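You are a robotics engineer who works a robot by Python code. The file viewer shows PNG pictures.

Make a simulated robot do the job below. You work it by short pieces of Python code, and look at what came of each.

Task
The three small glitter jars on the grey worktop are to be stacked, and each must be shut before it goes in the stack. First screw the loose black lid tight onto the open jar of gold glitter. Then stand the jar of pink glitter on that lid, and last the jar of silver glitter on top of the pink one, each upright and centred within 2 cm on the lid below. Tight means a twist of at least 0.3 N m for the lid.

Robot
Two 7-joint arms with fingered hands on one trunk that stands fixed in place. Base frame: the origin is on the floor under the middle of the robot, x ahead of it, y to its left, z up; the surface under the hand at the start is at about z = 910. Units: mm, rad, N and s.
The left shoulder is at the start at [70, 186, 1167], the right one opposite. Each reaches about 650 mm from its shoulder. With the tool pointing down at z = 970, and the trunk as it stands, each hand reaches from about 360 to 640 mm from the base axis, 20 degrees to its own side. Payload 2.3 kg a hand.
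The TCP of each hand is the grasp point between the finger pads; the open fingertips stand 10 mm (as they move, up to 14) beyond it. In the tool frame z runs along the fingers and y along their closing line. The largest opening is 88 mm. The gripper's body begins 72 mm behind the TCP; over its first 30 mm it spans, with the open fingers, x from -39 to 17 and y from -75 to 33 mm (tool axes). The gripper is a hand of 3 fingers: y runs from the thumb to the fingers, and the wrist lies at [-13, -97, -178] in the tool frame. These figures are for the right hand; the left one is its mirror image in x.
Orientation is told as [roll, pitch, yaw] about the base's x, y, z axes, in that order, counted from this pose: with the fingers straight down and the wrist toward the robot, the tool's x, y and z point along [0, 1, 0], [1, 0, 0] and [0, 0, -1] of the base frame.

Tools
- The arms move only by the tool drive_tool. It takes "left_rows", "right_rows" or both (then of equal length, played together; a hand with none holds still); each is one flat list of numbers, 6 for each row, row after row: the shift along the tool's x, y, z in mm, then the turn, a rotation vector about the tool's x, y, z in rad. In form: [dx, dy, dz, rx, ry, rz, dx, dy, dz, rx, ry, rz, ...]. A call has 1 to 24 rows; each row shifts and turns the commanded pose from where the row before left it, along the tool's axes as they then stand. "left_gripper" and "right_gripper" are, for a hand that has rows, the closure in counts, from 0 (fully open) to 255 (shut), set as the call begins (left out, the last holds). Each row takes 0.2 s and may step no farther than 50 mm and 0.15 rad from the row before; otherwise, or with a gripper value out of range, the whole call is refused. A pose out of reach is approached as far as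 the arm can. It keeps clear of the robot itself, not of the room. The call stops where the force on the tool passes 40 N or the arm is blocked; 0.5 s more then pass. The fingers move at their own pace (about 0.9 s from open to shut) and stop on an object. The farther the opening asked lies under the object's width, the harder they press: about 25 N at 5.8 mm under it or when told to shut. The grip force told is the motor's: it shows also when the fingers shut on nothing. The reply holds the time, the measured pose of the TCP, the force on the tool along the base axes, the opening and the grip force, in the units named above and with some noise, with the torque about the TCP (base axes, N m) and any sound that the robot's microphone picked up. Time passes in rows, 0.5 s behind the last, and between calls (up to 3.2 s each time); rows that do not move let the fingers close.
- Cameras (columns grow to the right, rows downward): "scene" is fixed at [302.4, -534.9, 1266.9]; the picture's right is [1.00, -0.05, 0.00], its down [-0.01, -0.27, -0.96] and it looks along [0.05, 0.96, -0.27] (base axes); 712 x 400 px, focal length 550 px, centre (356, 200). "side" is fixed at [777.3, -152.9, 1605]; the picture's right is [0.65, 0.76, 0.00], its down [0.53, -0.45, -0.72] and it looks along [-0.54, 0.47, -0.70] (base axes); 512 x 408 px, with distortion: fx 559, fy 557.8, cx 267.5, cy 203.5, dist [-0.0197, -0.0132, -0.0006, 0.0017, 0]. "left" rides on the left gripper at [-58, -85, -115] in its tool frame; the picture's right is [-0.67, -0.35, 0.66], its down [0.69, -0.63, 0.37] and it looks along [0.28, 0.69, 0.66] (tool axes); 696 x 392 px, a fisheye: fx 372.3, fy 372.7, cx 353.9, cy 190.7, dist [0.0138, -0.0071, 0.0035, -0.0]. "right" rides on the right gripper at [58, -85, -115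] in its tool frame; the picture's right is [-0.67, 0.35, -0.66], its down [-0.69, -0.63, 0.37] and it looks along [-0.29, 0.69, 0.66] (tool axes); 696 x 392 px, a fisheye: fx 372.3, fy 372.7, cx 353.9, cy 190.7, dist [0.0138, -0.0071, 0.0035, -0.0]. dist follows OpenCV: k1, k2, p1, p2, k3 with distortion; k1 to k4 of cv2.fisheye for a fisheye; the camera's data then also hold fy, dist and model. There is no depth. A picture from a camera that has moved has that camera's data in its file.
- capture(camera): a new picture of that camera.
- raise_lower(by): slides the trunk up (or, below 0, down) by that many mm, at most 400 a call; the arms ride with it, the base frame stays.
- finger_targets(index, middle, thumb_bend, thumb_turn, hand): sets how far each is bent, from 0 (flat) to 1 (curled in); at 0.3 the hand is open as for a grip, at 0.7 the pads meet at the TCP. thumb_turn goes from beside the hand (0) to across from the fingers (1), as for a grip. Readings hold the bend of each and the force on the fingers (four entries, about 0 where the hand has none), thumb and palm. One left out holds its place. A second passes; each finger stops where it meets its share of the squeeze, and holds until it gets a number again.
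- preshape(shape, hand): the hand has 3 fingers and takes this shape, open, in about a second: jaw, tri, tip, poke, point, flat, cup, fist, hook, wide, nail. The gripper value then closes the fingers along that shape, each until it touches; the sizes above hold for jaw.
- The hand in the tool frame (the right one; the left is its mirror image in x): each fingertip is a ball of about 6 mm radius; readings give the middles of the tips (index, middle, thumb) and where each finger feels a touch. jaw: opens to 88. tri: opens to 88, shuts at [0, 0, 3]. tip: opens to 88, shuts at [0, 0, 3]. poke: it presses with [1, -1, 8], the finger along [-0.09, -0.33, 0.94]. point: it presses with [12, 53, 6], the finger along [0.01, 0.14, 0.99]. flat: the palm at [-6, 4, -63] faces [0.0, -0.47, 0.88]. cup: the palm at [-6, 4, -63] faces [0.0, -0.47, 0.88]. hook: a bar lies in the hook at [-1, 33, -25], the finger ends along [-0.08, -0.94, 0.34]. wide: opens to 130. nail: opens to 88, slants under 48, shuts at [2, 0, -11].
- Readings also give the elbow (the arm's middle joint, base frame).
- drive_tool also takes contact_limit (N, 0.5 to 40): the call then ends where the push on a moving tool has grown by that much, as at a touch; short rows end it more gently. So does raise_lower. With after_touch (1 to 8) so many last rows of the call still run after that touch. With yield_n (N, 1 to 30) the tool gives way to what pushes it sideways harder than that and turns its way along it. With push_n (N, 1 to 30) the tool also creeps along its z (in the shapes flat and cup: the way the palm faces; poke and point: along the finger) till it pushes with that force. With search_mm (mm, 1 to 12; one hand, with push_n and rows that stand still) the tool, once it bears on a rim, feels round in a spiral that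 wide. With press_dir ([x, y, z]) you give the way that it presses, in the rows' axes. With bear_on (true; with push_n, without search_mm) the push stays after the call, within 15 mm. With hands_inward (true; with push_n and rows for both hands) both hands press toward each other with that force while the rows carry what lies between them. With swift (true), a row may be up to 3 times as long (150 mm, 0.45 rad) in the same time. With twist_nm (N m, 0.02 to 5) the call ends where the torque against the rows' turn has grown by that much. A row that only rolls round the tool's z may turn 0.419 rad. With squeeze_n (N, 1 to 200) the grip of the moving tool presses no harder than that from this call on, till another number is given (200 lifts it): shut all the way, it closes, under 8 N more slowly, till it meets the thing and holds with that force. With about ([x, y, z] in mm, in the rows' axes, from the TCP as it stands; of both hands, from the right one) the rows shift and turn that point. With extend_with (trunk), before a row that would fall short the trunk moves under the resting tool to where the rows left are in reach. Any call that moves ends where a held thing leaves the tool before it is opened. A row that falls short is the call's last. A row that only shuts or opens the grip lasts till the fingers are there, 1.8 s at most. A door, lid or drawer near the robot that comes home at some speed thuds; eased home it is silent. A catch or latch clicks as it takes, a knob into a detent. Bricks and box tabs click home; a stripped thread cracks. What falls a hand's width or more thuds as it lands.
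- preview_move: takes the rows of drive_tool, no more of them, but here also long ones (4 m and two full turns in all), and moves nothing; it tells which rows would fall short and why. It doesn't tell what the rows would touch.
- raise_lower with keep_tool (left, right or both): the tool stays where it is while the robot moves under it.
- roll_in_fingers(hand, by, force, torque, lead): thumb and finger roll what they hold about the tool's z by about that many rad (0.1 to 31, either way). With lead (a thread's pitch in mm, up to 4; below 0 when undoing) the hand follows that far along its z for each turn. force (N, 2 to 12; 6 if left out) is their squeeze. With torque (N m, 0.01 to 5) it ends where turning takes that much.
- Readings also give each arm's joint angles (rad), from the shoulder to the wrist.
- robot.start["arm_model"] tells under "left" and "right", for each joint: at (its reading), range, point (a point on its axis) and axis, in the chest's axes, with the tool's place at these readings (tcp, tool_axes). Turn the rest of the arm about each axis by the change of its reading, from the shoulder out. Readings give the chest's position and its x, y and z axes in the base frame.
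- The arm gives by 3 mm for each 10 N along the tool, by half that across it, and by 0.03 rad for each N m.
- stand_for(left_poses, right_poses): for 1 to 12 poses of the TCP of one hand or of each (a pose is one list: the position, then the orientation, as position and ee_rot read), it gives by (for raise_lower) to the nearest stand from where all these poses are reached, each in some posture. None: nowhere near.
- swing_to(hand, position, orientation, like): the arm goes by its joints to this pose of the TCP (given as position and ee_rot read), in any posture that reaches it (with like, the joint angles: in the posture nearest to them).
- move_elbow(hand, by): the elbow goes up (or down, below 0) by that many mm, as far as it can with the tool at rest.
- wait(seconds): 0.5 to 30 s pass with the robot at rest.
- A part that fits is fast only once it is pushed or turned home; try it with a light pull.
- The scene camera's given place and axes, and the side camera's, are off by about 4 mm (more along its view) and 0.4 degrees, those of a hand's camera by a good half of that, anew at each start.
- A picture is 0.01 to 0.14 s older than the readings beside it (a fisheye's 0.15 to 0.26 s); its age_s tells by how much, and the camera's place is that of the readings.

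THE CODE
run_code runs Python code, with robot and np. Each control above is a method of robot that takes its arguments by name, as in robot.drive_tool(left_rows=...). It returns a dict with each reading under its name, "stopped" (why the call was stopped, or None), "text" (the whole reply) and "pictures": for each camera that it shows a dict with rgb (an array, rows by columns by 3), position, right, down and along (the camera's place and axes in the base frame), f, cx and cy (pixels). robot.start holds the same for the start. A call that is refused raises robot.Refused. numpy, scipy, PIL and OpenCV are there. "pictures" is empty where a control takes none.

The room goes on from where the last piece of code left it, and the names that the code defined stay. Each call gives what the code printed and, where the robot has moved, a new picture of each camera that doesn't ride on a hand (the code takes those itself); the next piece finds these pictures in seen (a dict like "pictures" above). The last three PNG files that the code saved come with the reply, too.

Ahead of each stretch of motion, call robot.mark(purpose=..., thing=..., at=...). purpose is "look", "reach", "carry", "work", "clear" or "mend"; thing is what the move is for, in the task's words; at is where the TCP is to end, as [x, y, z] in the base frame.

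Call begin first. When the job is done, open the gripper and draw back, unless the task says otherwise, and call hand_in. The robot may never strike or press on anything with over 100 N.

Request:
begin()

```text
The code runs in /workdir/runs/start0.
t: 0.0
left_position: [281.6, 357.5, 1214.6]
left_ee_rot: [0.0, -0.001, 0.0]
left_ft_force: [-0.2, -0.2, 0.4]
left_torque: [0.02, -0.01, -0.01]
left_finger_gap: 87.9
left_grip_force: 0.0
left_shape: jaw
left_bend: [0.3, 0.3, 0.3, 0.97]
left_finger forces: [0.0, 0.1, 0.0, 0.0, 0.0, 0.0]
left_fingertips: [[-4.7, 49.3, 2.9], [8.5, 49.8, 3.3], [0.2, -49.5, 1.2]]
left_joint angles: [2.559, -0.218, -1.71, 1.798, -1.944, 1.696, 1.513]
left_elbow: [195.1, 160.7, 1357.8]
right_position: [454.9, -15.7, 1150.2]
right_ee_rot: [0.0, 0.003, 0.0]
right_ft_force: [-0.5, 0.5, 0.2]
right_torque: [0.0, -0.01, 0.0]
right_finger_gap: 87.6
right_grip_force: 0.0
right_shape: jaw
right_bend: [0.3, 0.3, 0.3, 0.97]
right_finger forces: [0.0, 0.0, 0.1, 0.0, 0.0, 0.1]
right_fingertips: [[4.3, 49.2, 2.3], [-9.0, 50.5, 3.0], [0.2, -49.6, 2.2]]
right_joint angles: [2.759, -0.171, 0.497, 1.442, -0.501, -0.761, 0.785]
right_elbow: [172.4, -135.6, 1369.0]
trunk travel left (down, up): [-725.0, 115.0]
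chest position: [5.6, 1.7, 1165.8]
chest axes: [[1.0, -0.0002, -0.0039], [0.0002, 1.0, -0.0017], [0.0039, 0.0017, 1.0]]
at 0 s; pictures: scene, side
```

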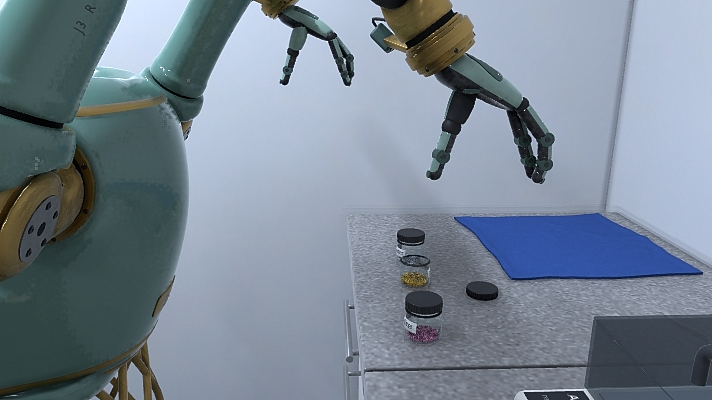

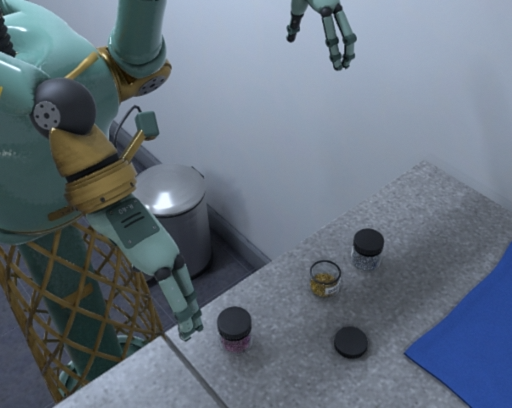

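```python
import numpy as np, cv2
from PIL import Image
st=robot.start
print(st.keys())
for k,v in st['pictures'].items():
    print(k,{a:(b if a!='rgb' else b.shape) for a,b in v.items()})
print(st['arm_model'])
def crop(p,box,s,name):
    im=Image.fromarray(p['rgb']).crop(box); im=im.resize((im.width*s,im.height*s),Image.BICUBIC); im.save(name)
crop(st['pictures']['scene'],(370,215,520,355),7,'a.png')
crop(st['pictures']['side'],(200,215,400,375),6,'b.png')
```

```text
dict_keys(['stopped', 'text', 't', 'left_position', 'left_ee_rot', 'left_ft_force', 'left_torque', 'left_finger_gap', 'left_grip_force', 'left_shape', 'left_bend', 'left_finger forces', 'left_fingertips', 'left_joint angles', 'left_elbow', 'right_position', 'right_ee_rot', 'right_ft_force', 'right_torque', 'right_finger_gap', 'right_grip_force', 'right_shape', 'right_bend', 'right_finger forces', 'right_fingertips', 'right_joint angles', 'right_elbow', 'trunk travel left (down, up)', 'chest position', 'chest axes', 'pictures', 'arm_model'])
scene {'position': array([ 302.4, -534.9, 1266.9]), 'right': array([ 0.9987, -0.0518,  0.    ]), 'down': array([-0.0137, -0.265 , -0.9641]), 'along': array([ 0.0499,  0.9628, -0.2654]), 'f': 549.5, 'cx': 356.0, 'cy': 200.0, 'age_s': 0.048, 'rgb': (400, 712, 3)}
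right {'position': array([ 370.1,   42.3, 1265.6]), 'right': array([ 0.35  , -0.67  ,  0.6547]), 'down': array([-0.6304, -0.6854, -0.3645]), 'along': array([ 0.693 , -0.2851, -0.6622]), 'f': 372.3, 'cx': 353.9, 'cy': 190.7, 'fy': 372.7, 'dist': array([ 0.0138, -0.0071,  0.0035, -0.    ]), 'model': 'fisheye', 'age_s': 0.175, 'rgb': (392, 696, 3)}
left {'position': array([ 195.1,  299.1, 1329.4]), 'right': array([-0.3508, -0.6688, -0.6554]), 'down': array([-0.6283,  0.687 , -0.3648]), 'along': array([ 0.6943,  0.2838, -0.6613]), 'f': 372.3, 'cx': 353.9, 'cy': 190.7, 'fy': 372.7, 'dist': array([ 0.0138, -0.0071,  0.0035, -0.    ]), 'model': 'fisheye', 'age_s': 0.229, 'rgb': (392, 696, 3)}
side {'position': array([ 777.3, -152.9, 1605. ]), 'right': array([0.653 , 0.7574, 0.    ]), 'down': array([ 0.5268, -0.4542, -0.7185]), 'along': array([-0.5442,  0.4692, -0.6955]), 'f': 559.0, 'cx': 267.5, 'cy': 203.5, 'fy': 557.8, 'dist': array([-0.0197, -0.0132, -0.0006,  0.0017,  0.    ]), 'model': 'radial', 'age_s': 0.018, 'rgb': (408, 512, 3)}
{'left': {'at': [2.55848, -0.21782, -1.71112, 1.79682, -1.94395, 1.69559, 1.51407], 'range': [[-1.15192, 2.96706], [-0.40143, 2.56563], [-2.56563, 2.56563], [0.03491, 2.51327], [-2.86234, 2.86234], [-2.00713, 2.00713], [-3.00197, 3.00197]], 'point': [[65.5, 130.2, 0.2], [65.5, 183.9, 0.3], [102.2, 169.0, 56.3], [187.8, 156.4, 193.1], [191.7, 223.5, 217.3], [174.5, 365.7, 227.0], [207.9, 365.9, 183.3]], 'axis': [[0.0, -1.0, -0.0017], [-0.8368, -0.0009, 0.5474], [-0.5345, 0.2174, -0.8167], [-0.8452, -0.1375, 0.5165], [0.1198, -0.9905, -0.0677], [-0.7932, -0.0545, -0.6065], [-0.6073, -0.002, 0.7945]], 'slides': [False, False, False, False, False, False, False], 'tcp': [272.6, 353.5, 49.8], 'tool_axes': [[0.0006, 1.0, 0.0029], [1.0, -0.0006, 0.0069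], [0.0069, 0.0029, -1.0]]}, 'right': {'at': [2.75954, -0.17052, 0.49672, 1.44199, -0.50073, -0.76096, 0.7847], 'range': [[-1.15192, 2.96706], [-0.40143, 2.56563], [-2.56563, 2.56563], [0.03491, 2.51327], [-2.86234, 2.86234], [-2.00713, 2.00713], [-3.00197, 3.00197]], 'point': [[65.5, -134.2, -0.3], [65.5, -187.9, -0.3], [90.5, -176.4, 62.5], [166.9, -138.6, 200.1], [228.8, -103.2, 203.4], [347.6, -33.1, 163.4], [381.0, -33.0, 119.7]], 'axis': [[0.0, -1.0, -0.0017], [0.9293, 0.0006, -0.3693], [0.3639, 0.1682, 0.9161], [-0.498, 0.8663, 0.0387], [0.8273, 0.488, -0.2781], [0.5616, -0.7089, 0.4267], [0.6068, 0.0022, -0.7949]], 'slides': [False, False, False, False, False, False, False], 'tcp': [445.6, -19.9, -13.7], 'tool_axes': [[0.0001, 1.0, 0.0029], [1.0, -0.0001, 0.0062], [0.0062, 0.0029, -1.0]]}}
at 0 s; pictures: a.png, b.png
```

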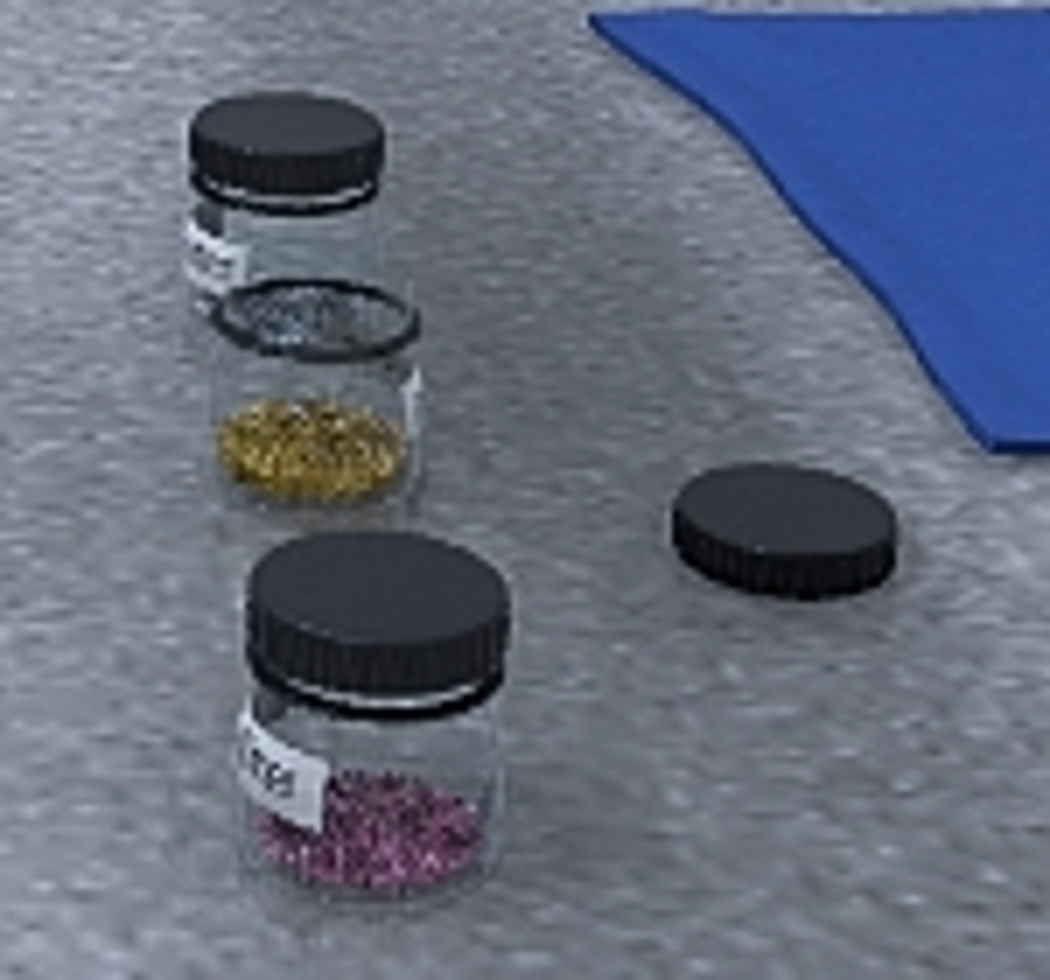

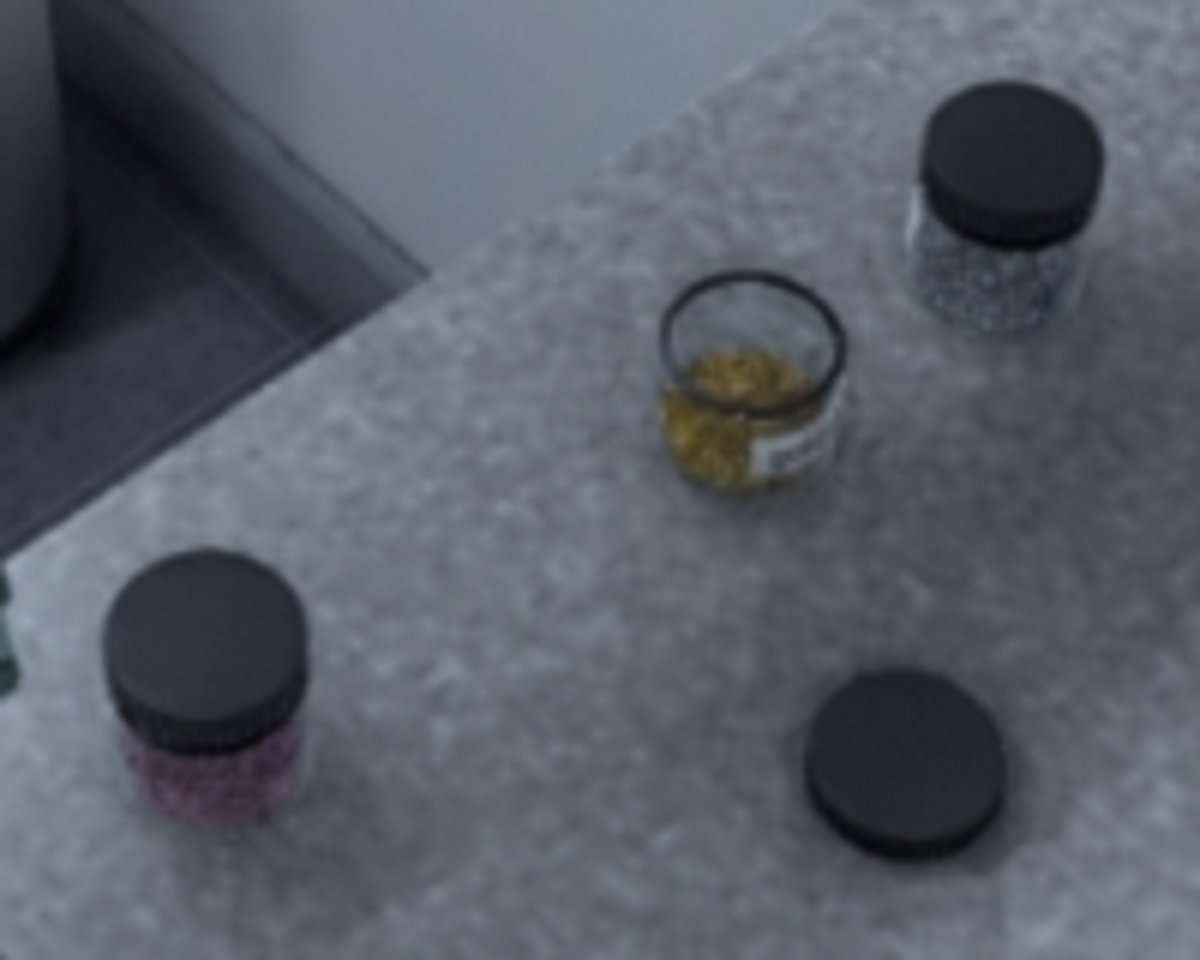

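```python
def ray(p,u,v):
    K=np.array([[p['f'],0,p['cx']],[0,p.get('fy',p['f']),p['cy']],[0,0,1.]])
    pt=np.array([[[u,v]]],float)
    m=p.get('model')
    if m=='fisheye': q=cv2.fisheye.undistortPoints(pt,K,np.array(p['dist'],float))[0,0]
    elif m=='radial': q=cv2.undistortPoints(pt,K,np.array(p['dist'],float))[0,0]
    else: q=[(u-p['cx'])/p['f'],(v-p['cy'])/p['f']]
    d=q[0]*np.array(p['right'])+q[1]*np.array(p['down'])+np.array(p['along'])
    return np.array(p['position'],float),d/np.linalg.norm(d)
def proj(p,P):
    P=np.atleast_2d(np.array(P,float))-np.array(p['position'])
    c=np.stack([P@np.array(p['right']),P@np.array(p['down']),P@np.array(p['along'])],1)
    K=np.array([[p['f'],0,p['cx']],[0,p.get('fy',p['f']),p['cy']],[0,0,1.]])
    m=p.get('model')
    if m=='fisheye': return cv2.fisheye.projectPoints(c[None],np.zeros(3),np.zeros(3),K,np.array(p['dist'],float))[0][0]
    return cv2.projectPoints(c,np.zeros(3),np.zeros(3),K,np.array(p['dist'],float) if m=='radial' else np.zeros(5))[0][:,0]
def tri(obs):
    A=np.zeros((3,3));b=np.zeros(3);rs=[]
    for p,u,v in obs:
        o,d=ray(p,u,v);M=np.eye(3)-np.outer(d,d);A+=M;b+=M@o;rs.append((o,M))
    X=np.linalg.solve(A,b)
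    return X,[round(float(np.linalg.norm(M@(X-o))),1) for o,M in rs]
def onz(p,u,v,z):
    o,d=ray(p,u,v);return o+d*(z-o[2])/d[2]
S=st['pictures']['scene'];D=st['pictures']['side']
def sa(x,y):return 370+(x+.5)/7-.5,215+(y+.5)/7-.5
def sb(x,y):return 200+(x+.5)/6-.5,215+(y+.5)/6-.5
for n,a,b in [('silver',(288,124),(1013,148)),('gold',(316,320),(753,342)),('pink',(379,588),(207,636)),('lid',(784,508),(906,756))]:
    X,e=tri([(S,*sa(*a)),(D,*sb(*b))]);print(n,X.round(1),e, np.linalg.norm(X-S['position']), np.linalg.norm(X-D['position']))
Image.fromarray(st['pictures']['right']['rgb']).resize((1392,784),Image.BICUBIC).save('r.png')
Image.fromarray(st['pictures']['left']['rgb']).resize((1392,784),Image.BICUBIC).save('l.png')
Image.fromarray(st['pictures']['scene']['rgb']).resize((1424,800),Image.BICUBIC).save('s.png')
```

```text
silver [440.3 342.6 967.3] [0.6, 0.6] 937.4413190775773 875.0403251138212
gold [433.9 256.9 951.1] [1.1, 1.1] 862.5368730430912 844.679894676025
pink [420.   95.4 963.5] [0.8, 0.8] 709.3153862328962 775.1099679186879
lid [529.4 214.5 922.4] [0.5, 0.5] 855.4301351167676 813.8172514030302
at 0 s; pictures: r.png, l.png, s.png
```

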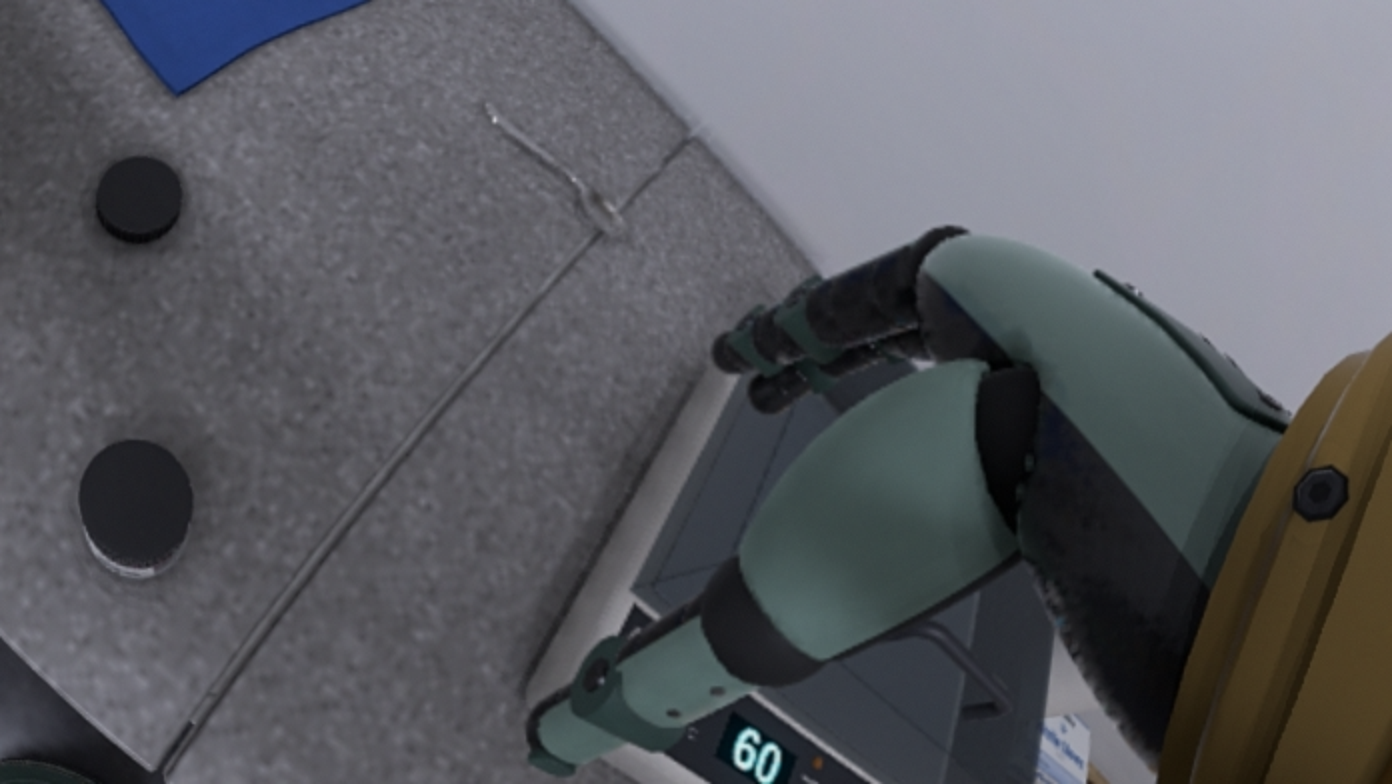

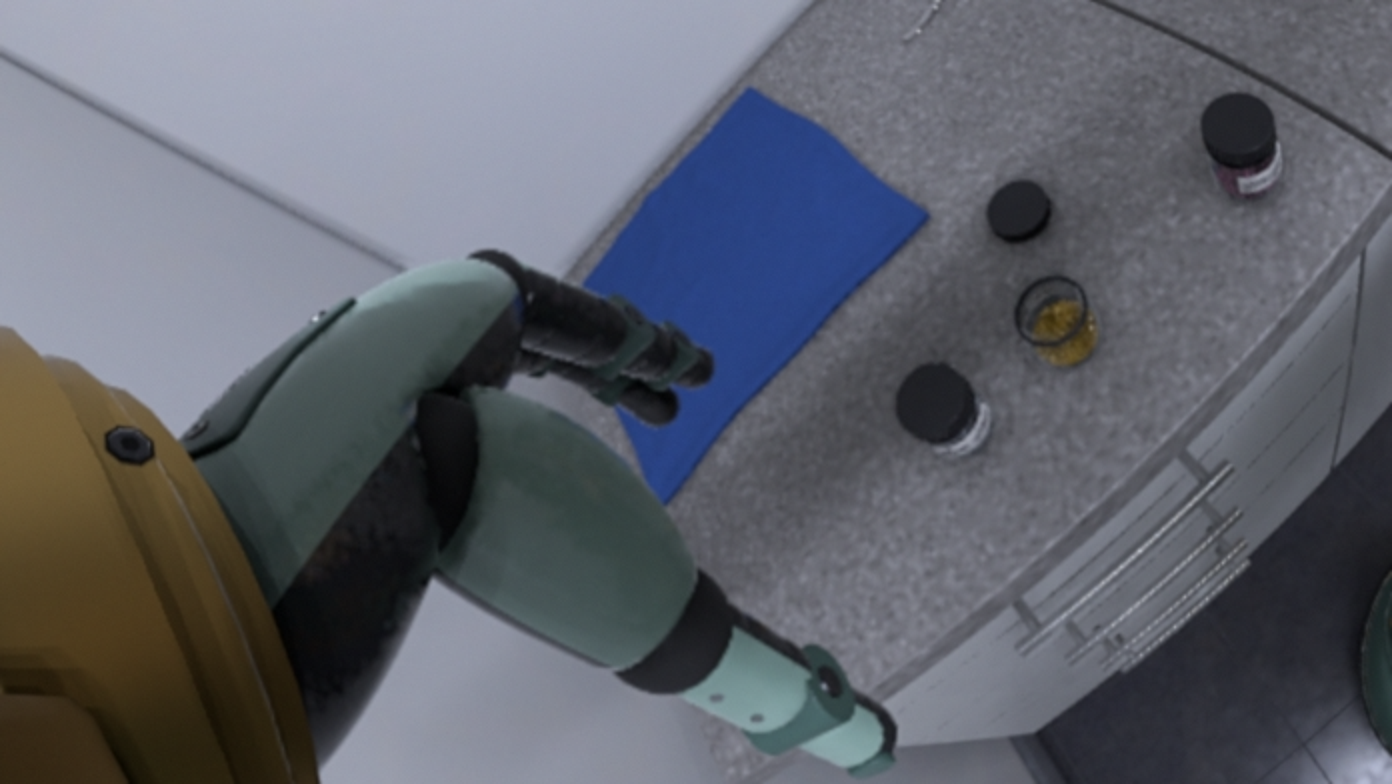

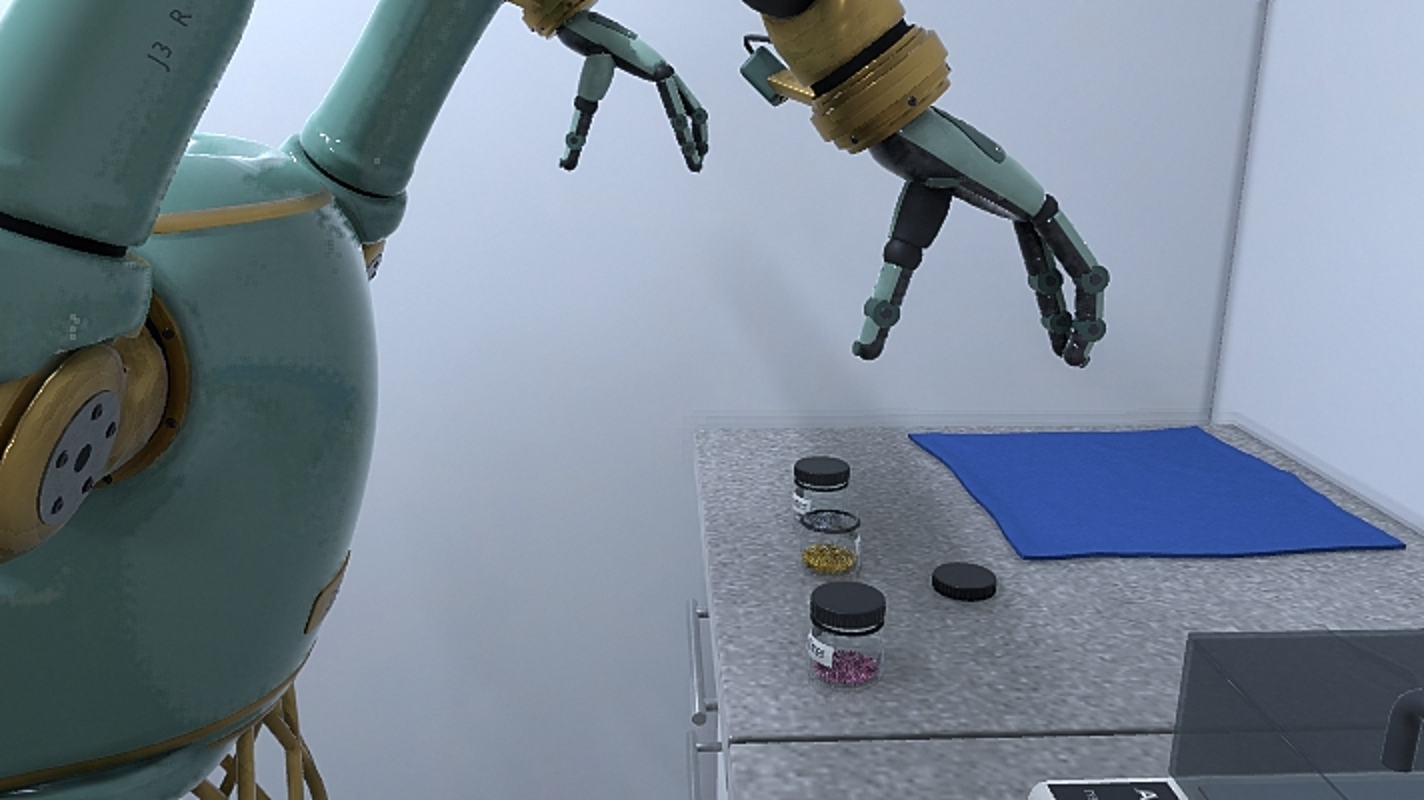

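```python
def cap(cam,n=1):
    ps=[]
    for i in range(n):
        r=robot.capture(camera=cam); ps.append(r['pictures'][cam])
    p=dict(ps[-1]); p['rgb']=np.mean([q['rgb'].astype(float) for q in ps],0).round().astype(np.uint8)
    for k in ('position','right','down','along'): p[k]=np.mean([q[k] for q in ps],0)
    p['reading']={k:v for k,v in r.items() if k!='pictures'}
    return p
P0={c:cap(c,6) for c in ('scene','side','left','right')}
print(P0['right']['reading'])
def crop(p,box,s,name=None,gamma=1.0):
    im=Image.fromarray((255*(p['rgb']/255.)**gamma).astype(np.uint8)).crop(box); im=im.resize((im.width*s,im.height*s),Image.LANCZOS)
    if name: im.save(name)
    return im
crop(P0['scene'],(385,220,450,300),14,'a.png',0.8)
crop(P0['left'],(440,80,570,240),7,'b.png',0.7)
crop(P0['side'],(295,220,395,305),11,'c.png',0.7)
```

```text
{'stopped': None, 'text': 'taken', 'taken': ''}
at 0 s; pictures: a.png, b.png, c.png
```

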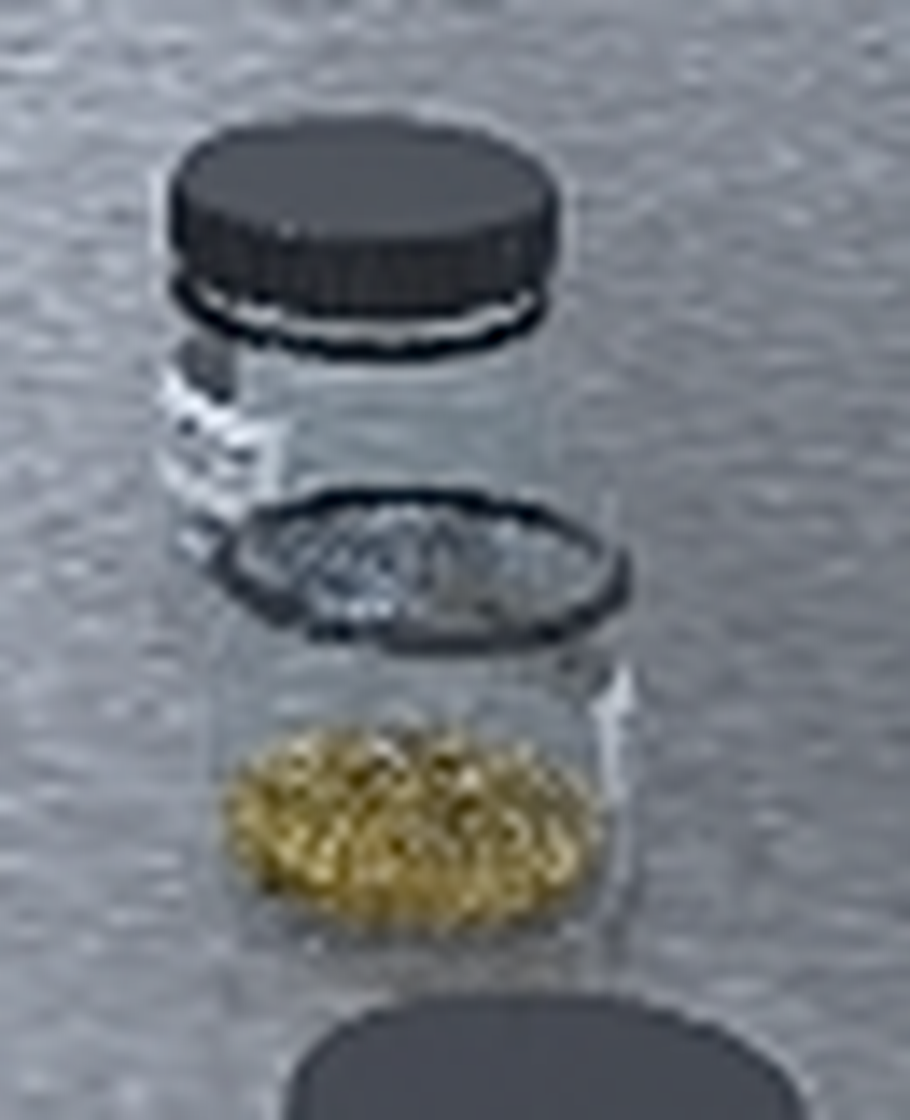

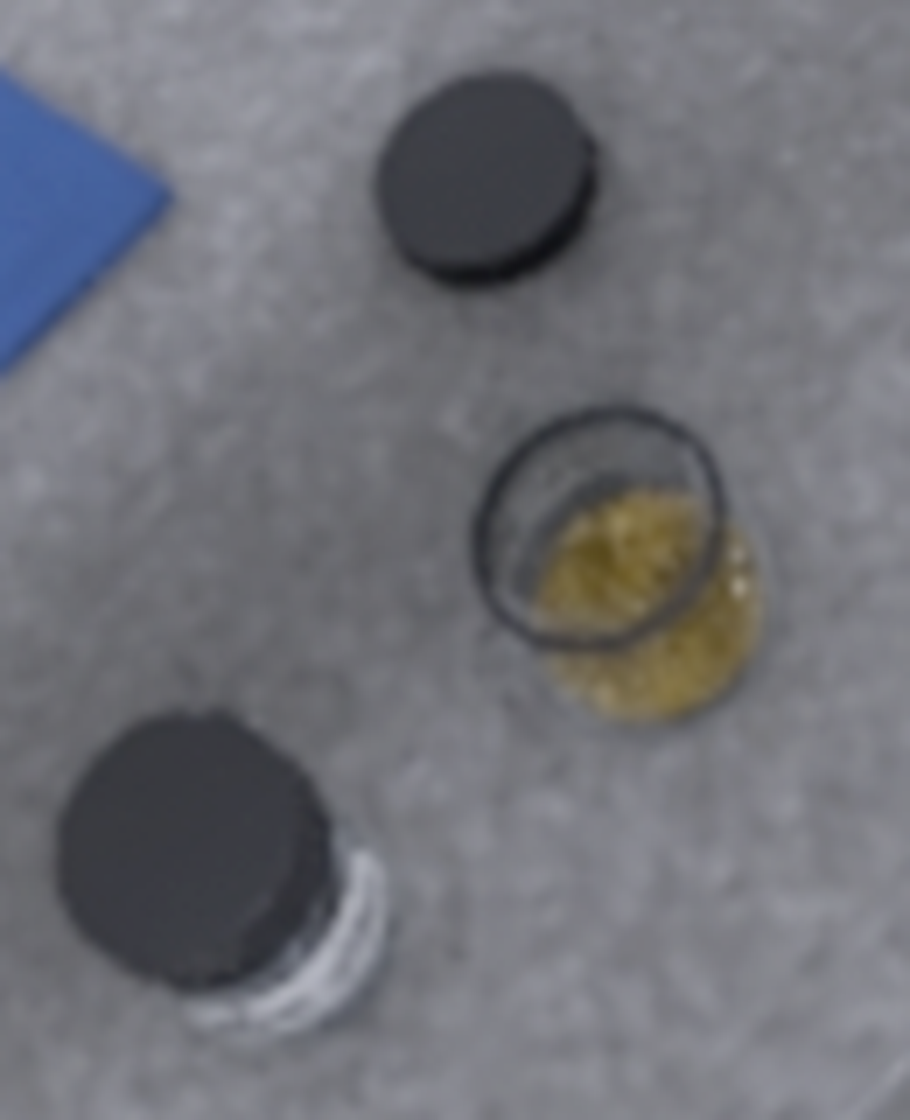

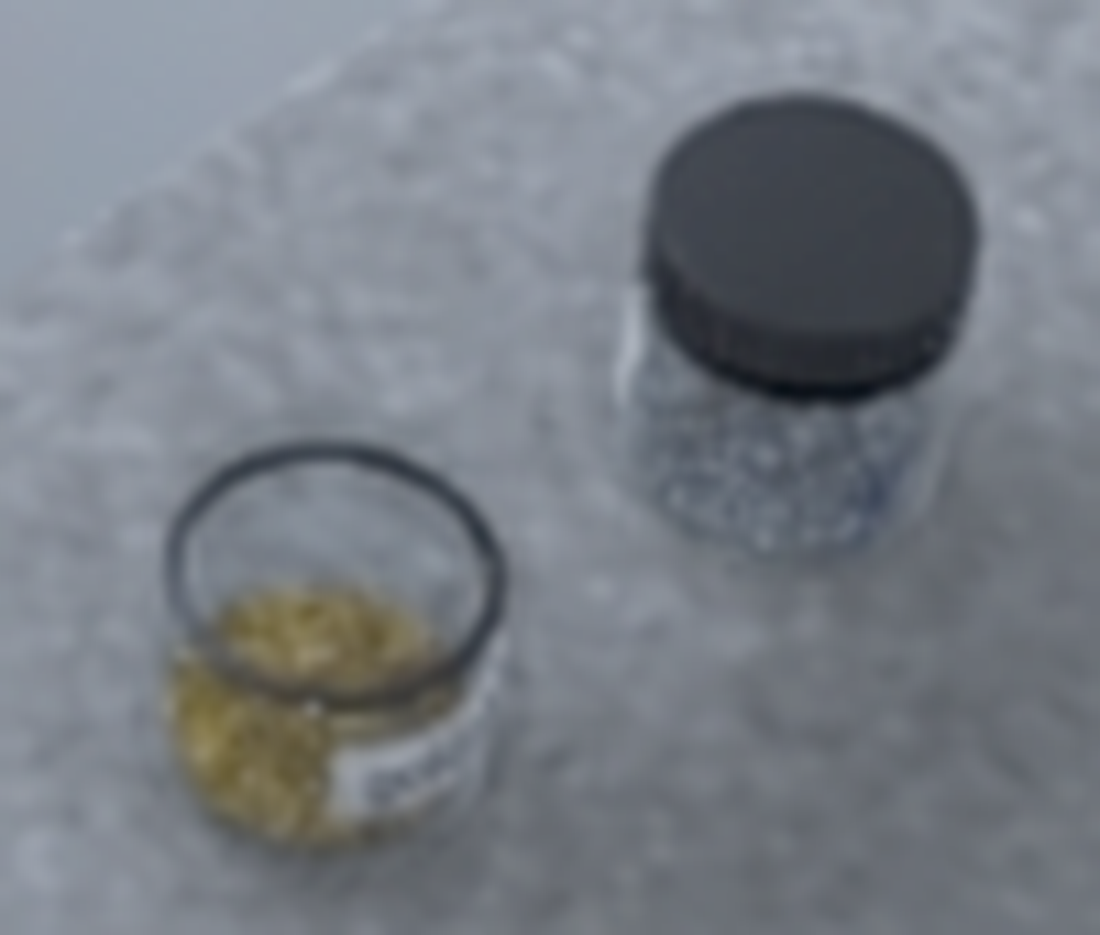

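```python
from scipy.optimize import least_squares
from scipy.ndimage import map_coordinates
from scipy.spatial.transform import Rotation as Rot
def gray(p): return p['rgb'].astype(float).mean(2)
def circ(c,r,z,n=72):
    a=np.arange(n)*2*np.pi/n
    return np.stack([c[0]+r*np.cos(a),c[1]+r*np.sin(a),np.full(n,z)],1)
def adj(p,x):
    q=dict(p);R=Rot.from_rotvec(x[3:6]).as_matrix()
    q['position']=np.array(p['position'])+x[:3]
    for k in('right','down','along'):q[k]=R@np.array(p[k])
    return q
def hullpts(p,c,r,zt,h):
    t=proj(p,circ(c,r,zt));b=proj(p,circ(c,r,zt-h))
    pts=np.vstack([t,b]);idx=cv2.convexHull(pts.astype(np.float32),returnPoints=False)[:,0]
    return pts,idx
def edge_pts(p,c,r,zt,h,only_top=False,w=4):
    g=gray(p);pts,idx=hullpts(p,c,r,zt,h);cen=pts.mean(0);out=[]
    for i in idx:
        if only_top and i>=72: continue
        j=i//72*72;t=pts[j+(i+1)%72]-pts[j+(i-1)%72];n=np.array([t[1],-t[0]]);n/=np.linalg.norm(n)
        if n@(pts[i]-cen)<0:n=-n
        s=np.arange(-w,w+.01,.1);q=pts[i]+s[:,None]*n
        v=map_coordinates(g,[q[:,1],q[:,0]],order=1)
        lo=v[:10].mean();hi=v[-10:].mean()
        if hi-lo<20:continue
        k=np.argmax(v>(lo+hi)/2)
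        out.append((i,q[k],n))
    return out
def ring_pts(p,c,r,z,w=3):
    g=gray(p);pts=proj(p,circ(c,r,z));cen=pts.mean(0);out=[]
    for i in range(72):
        t=pts[(i+1)%72]-pts[i-1];n=np.array([t[1],-t[0]]);n/=np.linalg.norm(n)
        s=np.arange(-w,w+.01,.1);q=pts[i]+s[:,None]*n
        v=map_coordinates(g,[q[:,1],q[:,0]],order=3)
        k=np.argmin(v)
        if 3<k<len(s)-4: out.append((i,q[k],n))
    return out
obj={'silver':[440.3,342.6,967.3,24.3,12],'pink':[420,95.4,963.5,24.3,12],'lid':[529.4,214.5,922.4,24.3,12],'gold':[433.9,256.9,951.1,22,0]}
use={'scene':['silver','pink','lid','gold'],'side':['silver','pink','lid','gold'],'left':['silver','pink','lid','gold'],'right':['pink','lid']}
fits={}
def fit_one(p,name,o,it=4):
    # per-camera fit with z fixed
    o=list(o)
    for _ in range(it):
        E=ring_pts(p,o[:2],o[3],o[2],4) if name=='gold' else edge_pts(p,o[:2],o[3],o[2],o[4],name!='lid',5 if _<2 else 3.5)
        def f(x):
            pts=np.vstack([proj(p,circ(x[:2],x[2],o[2])),proj(p,circ(x[:2],x[2],o[2]-x[3]))])
            return np.r_[[(pts[i]-q)@n for i,q,n in E],(x[3]-o[4])*0.05]
        r=least_squares(f,[o[0],o[1],o[3],o[4]],loss='soft_l1',f_scale=.3)
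        o[0],o[1],o[3],o[4]=r.x
    return o,E,np.std(r.fun)
for c in use:
    for n in use[c]:
        o,E,s=fit_one(P0[c],n,obj[n]);fits[c,n]=(o,E);print(c,n,np.round(o,1),len(E),round(s,2))
```

```text
scene silver [440.5 343.6 967.3  22.7  12. ] 38 0.14
scene pink [420.4  95.9 963.5  23.2  12. ] 34 0.16
scene lid [530.4 214.4 922.4  23.   11.1] 74 0.13
scene gold [434.5 255.6 951.1  21.8   0. ] 72 0.39
side silver [439.5 344.  967.3  22.9  12. ] 38 0.1
side pink [418.4  96.  963.5  23.4  12. ] 39 0.13
side lid [529.3 215.  922.4  24.5   7.3] 74 0.29
side gold [433.  257.1 951.1  21.8   0. ] 72 0.54
left silver [434.1 338.9 967.3  22.5  12. ] 39 0.25
left pink [415.9  90.8 963.5  22.9  12. ] 39 0.11
left lid [524.2 210.2 922.4  23.5   9.1] 74 0.23
left gold [428.7 252.  951.1  21.4   0. ] 72 0.23
right pink [420.8  92.9 963.5  23.4  12. ] 45 0.16
right lid [530.9 213.4 922.4  24.    8.9] 74 0.23
at 0 s; pictures: none, as the robot has not moved
```

```python
names=['silver','pink','lid','gold'];cams=list(use)
sig={'scene':(2.5,0.004),'side':(2.5,0.004),'left':(1.6,0.0035),'right':(1.6,0.0035)}
def unpack(x):
    O={n:x[5*i:5*i+5] for i,n in enumerate(names)};C={c:x[20+7*i:27+7*i] for i,c in enumerate(cams)};return O,C
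def f(x):
    O,C=unpack(x);res=[]
    for c in cams:
        p=adj(P0[c],C[c])
        res+=list(C[c][:3]/sig[c][0])+list(C[c][3:6]/sig[c][1])+[C[c][6]/0.3]
        for n in use[c]:
            o=O[n];pts=np.vstack([proj(p,circ(o[:2],o[3],o[2])),proj(p,circ(o[:2],o[3],o[2]-o[4]))])
            res+=[((pts[i]-q)@nn+(C[c][6] if n!='gold' else 0))/0.7 for i,q,nn in fits[c,n][1]]
    res+=[(O[n][4]-obj[n][4])/3 for n in names]
    res+=[(O['lid'][2]-O['lid'][4]-910)/2]
    return np.array(res)
x0=np.r_[np.concatenate([obj[n] for n in names]),np.zeros(28)]
r=least_squares(f,x0,loss='soft_l1',x_scale='jac');O,C=unpack(r.x)
for n in names:print(n,O[n].round(1))
for c in cams:print(c,C[c].round(4))
CA={c:adj(P0[c],C[c]) for c in cams}
print('edge',[onz(CA['scene'],u/2,v/2,910).round() for u,v in[(731,742),(712,600),(696,432)]],onz(CA['side'],272,260,910).round(),onz(CA['side'],425,160,910).round())
print('cloth',[onz(CA['scene'],u/2,v/2,912).round() for u,v in[(1023,557),(909,436),(1404,546)]])
print('appliance', [onz(CA['right'],u/2,v/2,910).round() for u,v in[(525,695),(720,370)]])
```

```text
silver [439.  341.6 964.5  22.7  12. ]
pink [419.3  92.  963.   23.1  12. ]
lid [529.1 212.  920.8  23.7   9.6]
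gold [433.  253.8 949.   21.7  -0. ]
scene [-0.5915  0.0212  0.8717 -0.0052 -0.0064  0.0034  0.0582]
side [ 4.0080e-01 -2.8029e+00 -8.6820e-01 -1.0000e-03 -2.0000e-04  6.0000e-04
  2.0940e-01]
left [ 0.7582  0.8759  0.7665  0.0018 -0.003   0.0028 -0.0394]
right [-6.6180e-01 -1.2900e-02 -2.6015e+00 -1.5000e-03  2.0000e-03 -1.2000e-03
  8.1600e-02]
edge [array([342.,  16., 910.]), array([340., 198., 910.]), array([342., 610., 910.])] [339. 231. 910.] [342. 622. 910.]
cloth [array([591., 262., 912.]), array([571., 583., 912.]), array([913., 274., 912.])]
appliance [array([ 479., -106.,  910.]), array([ 755., -115.,  910.])]
at 0 s; pictures: none, as the robot has not moved
```

```python
R0=np.array([[0,1,0],[1,0,0],[0,0,-1.]]).T
def RofE(e): return Rot.from_euler('xyz',e).as_matrix()@R0
def EofR(R): return Rot.from_matrix(R@R0.T).as_euler('xyz')
def Rdown(yaw_deg): return RofE([0,0,np.radians(yaw_deg)])
def Rside(head,tilt):
    h,t=np.radians([head,tilt]);z=np.array([np.cos(h)*np.cos(t),np.sin(h)*np.cos(t),-np.sin(t)]);y=np.array([np.sin(h),-np.cos(h),0]);return np.stack([np.cross(y,z),y,z],1)
last=dict(st)
def pose(h): return np.array(last[h+'_position'],float),RofE(last[h+'_ee_rot'])
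def rows_of(start,poses):
    p,R=start;out=[]
    for q,Q in poses:
        out+=list(R.T@(np.array(q)-p))+list(Rot.from_matrix(R.T@Q).as_rotvec());p,R=np.array(q,float),Q
    return [float(v) for v in out]
def lin(a,b,n):
    rv=Rot.from_matrix(a[1].T@b[1]).as_rotvec()
    return [(np.array(a[0])+(np.array(b[0])-np.array(a[0]))*k/n,a[1]@Rot.from_rotvec(rv*k/n).as_matrix()) for k in range(1,n+1)]
G=np.array([433,253.8,949.]);L=np.array([529.1,212,921.]);PK=np.array([419.3,92,963.]);SV=np.array([439,341.6,964.])
for head in (55,65,75,85):
  for tilt in (20,):
    Rr=Rside(head,tilt);tcp=np.array([G[0],G[1],929])-5*Rr[:,2]
    pre=tcp-70*Rr[:,2]
    r=robot.preview_move(right_rows=rows_of(pose('right'),lin(pose('right'),(pre,Rr),10)+lin((pre,Rr),(tcp,Rr),3)))
    print(head,tilt,EofR(Rr).round(2),r['text'])
```

```text
55 20 [ 1.22  0.   -0.61] right hand would fall short: row 9, 10 (row 9: joint 5, 7 at its end (1 is at the shoulder); short by 30.0 mm and 0.14 rad; no clear posture reaches the last pose from here; it does with the tool turned by [0.105, 0.14, 0.489] rad about the base axes; with extend_with the robot looks for a place from which the rows are in reach)
right fingertips at the last pose, as now bent (base frame): [[471.0, 223.0, 935.0], [470.0, 219.0, 922.0], [388.0, 278.0, 930.0]]
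65 20 [ 1.22  0.   -0.44] right hand would fall short: row 9, 10 (row 9: joint 5, 7 at its end (1 is at the shoulder); short by 29.0 mm and 0.14 rad; the last pose is in reach with the trunk moved by -100.0 mm; with extend_with the robot looks for a place from which the rows are in reach)
right fingertips at the last pose, as now bent (base frame): [[475.0, 230.0, 935.0], [475.0, 227.0, 922.0], [385.0, 270.0, 931.0]]
75 20 [ 1.22  0.   -0.26] right hand would fall short: row 8, 9, 10 (row 8: joint 5, 7 at its end (1 is at the shoulder); short by 5.0 mm and 0.035 rad; another posture of the arm reaches the last pose; with extend_with the robot looks for a place from which the rows are in reach)
right fingertips at the last pose, as now bent (base frame): [[479.0, 238.0, 935.0], [479.0, 234.0, 921.0], [382.0, 261.0, 930.0]]
85 20 [ 1.22  0.   -0.09] every row is in reach
right fingertips at the last pose, as now bent (base frame): [[480.0, 247.0, 935.0], [481.0, 243.0, 922.0], [382.0, 253.0, 931.0]]
at 0 s; pictures: scene, side
```

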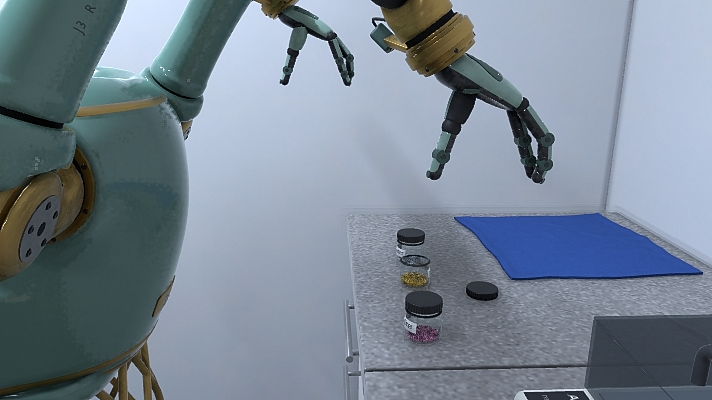

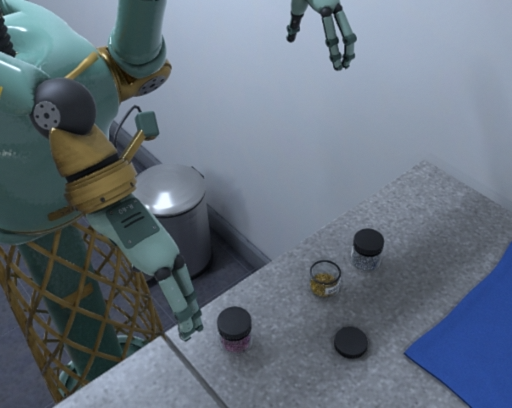

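```python
for y0 in (0,30,60):
    a=(np.array([L[0],L[1],925.]),Rdown(y0));b=(np.array([G[0],G[1],968.]),Rdown(y0))
    ps=lin(pose('left'),a,4)+lin(a,b,2)+[(b[0],Rdown(y0-15*k)) for k in range(1,17)]
    r=robot.preview_move(left_rows=rows_of(pose('left'),ps));print(y0,r['text']);print(r.keys())
```

```text
0 left hand would fall short: row 15, 16, 17, 18, 19, 20, 21, 22 (row 15: the arm is stretched; short by 2.0 mm and 0.297 rad; another posture of the arm reaches the last pose; with extend_with the robot looks for a place from which the rows are in reach)
left fingertips at the last pose, as now bent (base frame): [[411.0, 298.0, 966.0], [399.0, 291.0, 965.0], [457.0, 209.0, 967.0]]
dict_keys(['stopped', 'text', 'left hand would fall short', 'left fingertips at the last pose, as now bent (base frame)', 'pictures'])
30 left hand would fall short: row 1, 4, 17, 18, 19, 20, 21, 22 (row 1: the arm would meet the robot's body; short by 24.0 mm and 0.035 rad; another posture of the arm reaches the last pose; with extend_with the robot looks for a place from which the rows are in reach)
left fingertips at the last pose, as now bent (base frame): [[392.0, 281.0, 966.0], [384.0, 270.0, 965.0], [475.0, 228.0, 967.0]]
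dict_keys(['stopped', 'text', 'left hand would fall short', 'left fingertips at the last pose, as now bent (base frame)', 'pictures'])
60 left hand would fall short: row 1, 2, 3, 4, 5, 6, 7, 8, 9, 10, 19, 20, 21, 22 (row 1: the arm would meet the robot's body; short by 34.0 mm and 0.087 rad; no clear posture reaches the last pose from here; it does with the tool turned by [0.0, -0.524, 0.0] rad about the base axes; with extend_with the robot looks for a place from which the rows are in reach)
left fingertips at the last pose, as now bent (base frame): [[383.0, 258.0, 966.0], [382.0, 244.0, 965.0], [482.0, 253.0, 967.0]]
dict_keys(['stopped', 'text', 'left hand would fall short', 'left fingertips at the last pose, as now bent (base frame)', 'pictures'])
at 0 s; pictures: scene, side
```

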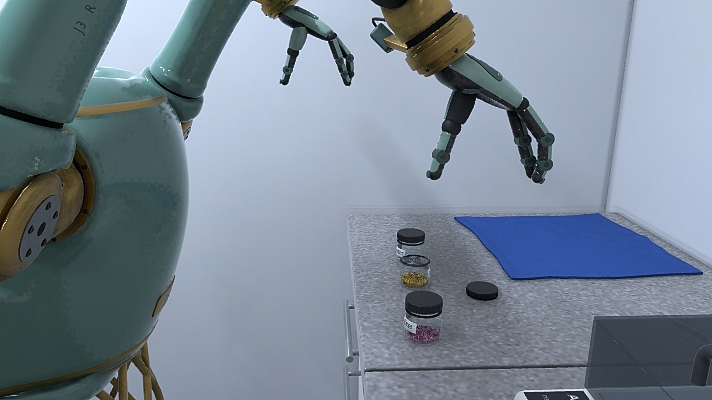

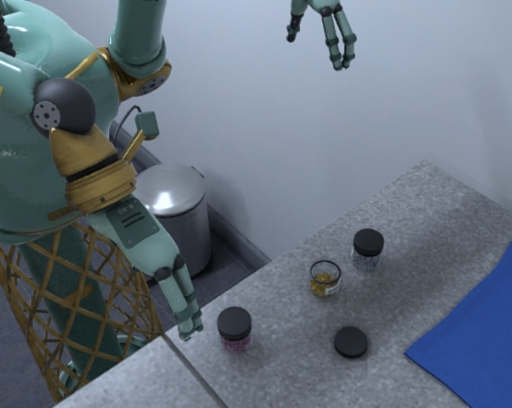

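```python
AM=st['arm_model']
def fk(h,q,chest=None,full=False):
    m=AM[h];R=np.eye(3);t=np.zeros(3);pts=[]
    for i in range(7):
        a=np.array(m['axis'][i]);a=a/np.linalg.norm(a);p=np.array(m['point'][i]);pts.append(R@p+t)
        Ri=Rot.from_rotvec(a*(q[i]-m['at'][i])).as_matrix();t=t+R@(p-Ri@p);R=R@Ri
    cp=np.array(last['chest position'] if chest is None else chest);CR=np.array(last['chest axes']).T
    P=cp+CR@(R@np.array(m['tcp'])+t);Q=CR@R@np.array(m['tool_axes']).T
    if full:return P,Q,[cp+CR@x for x in pts]
    return P,Q
def ik(h,P,Q,q0,dz=0,w=0.3):
    rg=np.array(AM[h]['range']);ch=np.array(last['chest position'])+[0,0,dz];q0=np.clip(q0,rg[:,0]+.021,rg[:,1]-.021)
    def f(q):
        p,R=fk(h,q,ch);return np.r_[p-P,200*Rot.from_matrix(R.T@Q).as_rotvec(),w*(q-q0)]
    r=least_squares(f,q0,bounds=(rg[:,0]+.02,rg[:,1]-.02));return r.x,np.linalg.norm(r.fun[:6]),fk(h,r.x,ch,True)[2]
print(fk('right',st['right_joint angles'])[0],fk('left',st['left_joint angles'])[0])
rng=np.random.default_rng(0)
for dz in (0,-100):
 for head in (65,75,85):
  Rr=Rside(head,20);tcp=np.array([G[0],G[1],929])-5*Rr[:,2]
  sols=[]
  for k in range(14):
    rg=np.array(AM['right']['range']);q,e,pts=ik('right',tcp,Rr,rng.uniform(rg[:,0],rg[:,1]),dz,0.05)
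    if e<1:sols.append((q,pts))
  print('dz',dz,'head',head)
  for q,pts in sorted(sols,key=lambda s:s[1][3][2])[:8]:print('  ',q.round(2),'elb',pts[3].round(),'wr',pts[5].round())
```

```text
[ 451.07927289  -18.18222909 1150.12136372] [ 278.50676423  354.89951498 1213.72815531]
dz 0 head 65
dz 0 head 75
   [ 0.66 -0.38  1.92  0.93  2.51 -0.58  2.57] elb [ 203.  -81. 1009.] wr [294. 109. 980.]
   [ 0.66 -0.38  1.92  0.93 -0.63  0.58 -0.57] elb [ 203.  -81. 1009.] wr [294. 109. 980.]
   [ 0.9  -0.35  1.54  0.93 -0.45  0.71 -0.23] elb [ 233.  -87. 1035.] wr [294. 109. 980.]
   [ 0.93 -0.35  1.49  0.93 -0.42  0.72 -0.19] elb [ 236.  -87. 1039.] wr [294. 109. 980.]
   [ 0.94 -0.35  1.47  0.93  2.73 -0.72  2.97] elb [ 237.  -86. 1041.] wr [294. 109. 980.]
   [ 0.94 -0.35  1.47  0.93 -0.41  0.72 -0.17] elb [ 237.  -86. 1041.] wr [294. 109. 980.]
   [ 1.09 -0.38  1.22  0.93 -0.27  0.78  0.04] elb [ 248.  -81. 1063.] wr [294. 109. 980.]
   [ 1.09 -0.38  1.22  0.93 -0.27  0.78  0.04] elb [ 248.  -81. 1063.] wr [294. 109. 980.]
dz 0 head 85
   [ 0.59 -0.38  2.2   0.93 -0.25  0.32 -1.24] elb [ 197.  -84. 1002.] wr [321.  87. 980.]
   [ 0.6  -0.37  2.17  0.93 -0.26  0.32 -1.2 ] elb [ 199.  -85. 1003.] wr [321.  87. 980.]
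   [ 0.85 -0.28  1.72  0.93 -0.41  0.42 -0.47] elb [ 234. -101. 1027.] wr [321.  87. 980.]
   [ 0.98 -0.28  1.49  0.93 -0.42  0.47 -0.19] elb [ 247. -102. 1044.] wr [321.  87. 980.]
   [ 1.19 -0.34  1.1   0.93 -0.35  0.56  0.25] elb [ 262.  -91. 1079.] wr [321.  87. 980.]
   [ 1.23 -0.36  1.03  0.93  2.81 -0.57 -2.82] elb [ 263.  -88. 1085.] wr [321.  87. 980.]
   [ 1.27 -0.38  0.94  0.93 -0.31  0.59  0.41] elb [ 264.  -84. 1092.] wr [321.  87. 980.]
   [ 1.27 -0.38  0.94  0.93 -0.31  0.59  0.41] elb [ 264.  -84. 1092.] wr [321.  87. 980.]
dz -100 head 65
dz -100 head 75
   [ 0.82 -0.35  1.99  1.29 -0.24  0.9  -0.91] elb [229. -88. 931.] wr [294. 109. 980.]
   [ 1.3  -0.28  1.46  1.29  0.03  0.96 -0.28] elb [ 277. -101. 1007.] wr [294. 109. 980.]
   [ 1.33 -0.28  1.44  1.29  0.04  0.96 -0.26] elb [ 277. -101. 1011.] wr [294. 109. 980.]
   [ 1.41 -0.3   1.34  1.29  0.09  0.95 -0.15] elb [ 280.  -98. 1027.] wr [294. 109. 980.]
   [ 1.65 -0.38  1.08  1.29  0.23  0.91  0.17] elb [ 276.  -82. 1071.] wr [294. 109. 980.]
   [ 1.65 -0.38  1.08  1.29  0.23  0.91  0.17] elb [ 276.  -82. 1071.] wr [294. 109. 980.]
   [ 1.65 -0.38  1.08  1.29  0.23  0.91  0.17] elb [ 276.  -82. 1071.] wr [294. 109. 980.]
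   [ 1.65 -0.38  1.08  1.29  0.23  0.91  0.17] elb [ 276.  -82. 1071.] wr [294. 109. 980.]
dz -100 head 85
   [ 1.27 -0.19  1.54  1.28  0.07  0.7  -0.45] elb [ 281. -121.  999.] wr [321.  87. 980.]
   [ 1.61 -0.27  1.12  1.28  0.09  0.67  0.13] elb [ 286. -105. 1064.] wr [321.  87. 980.]
   [ 1.79 -0.38  0.89  1.28  0.08  0.65  0.49] elb [ 275.  -85. 1096.] wr [321.  87. 980.]
at 0 s; pictures: none, as the robot has not moved
```

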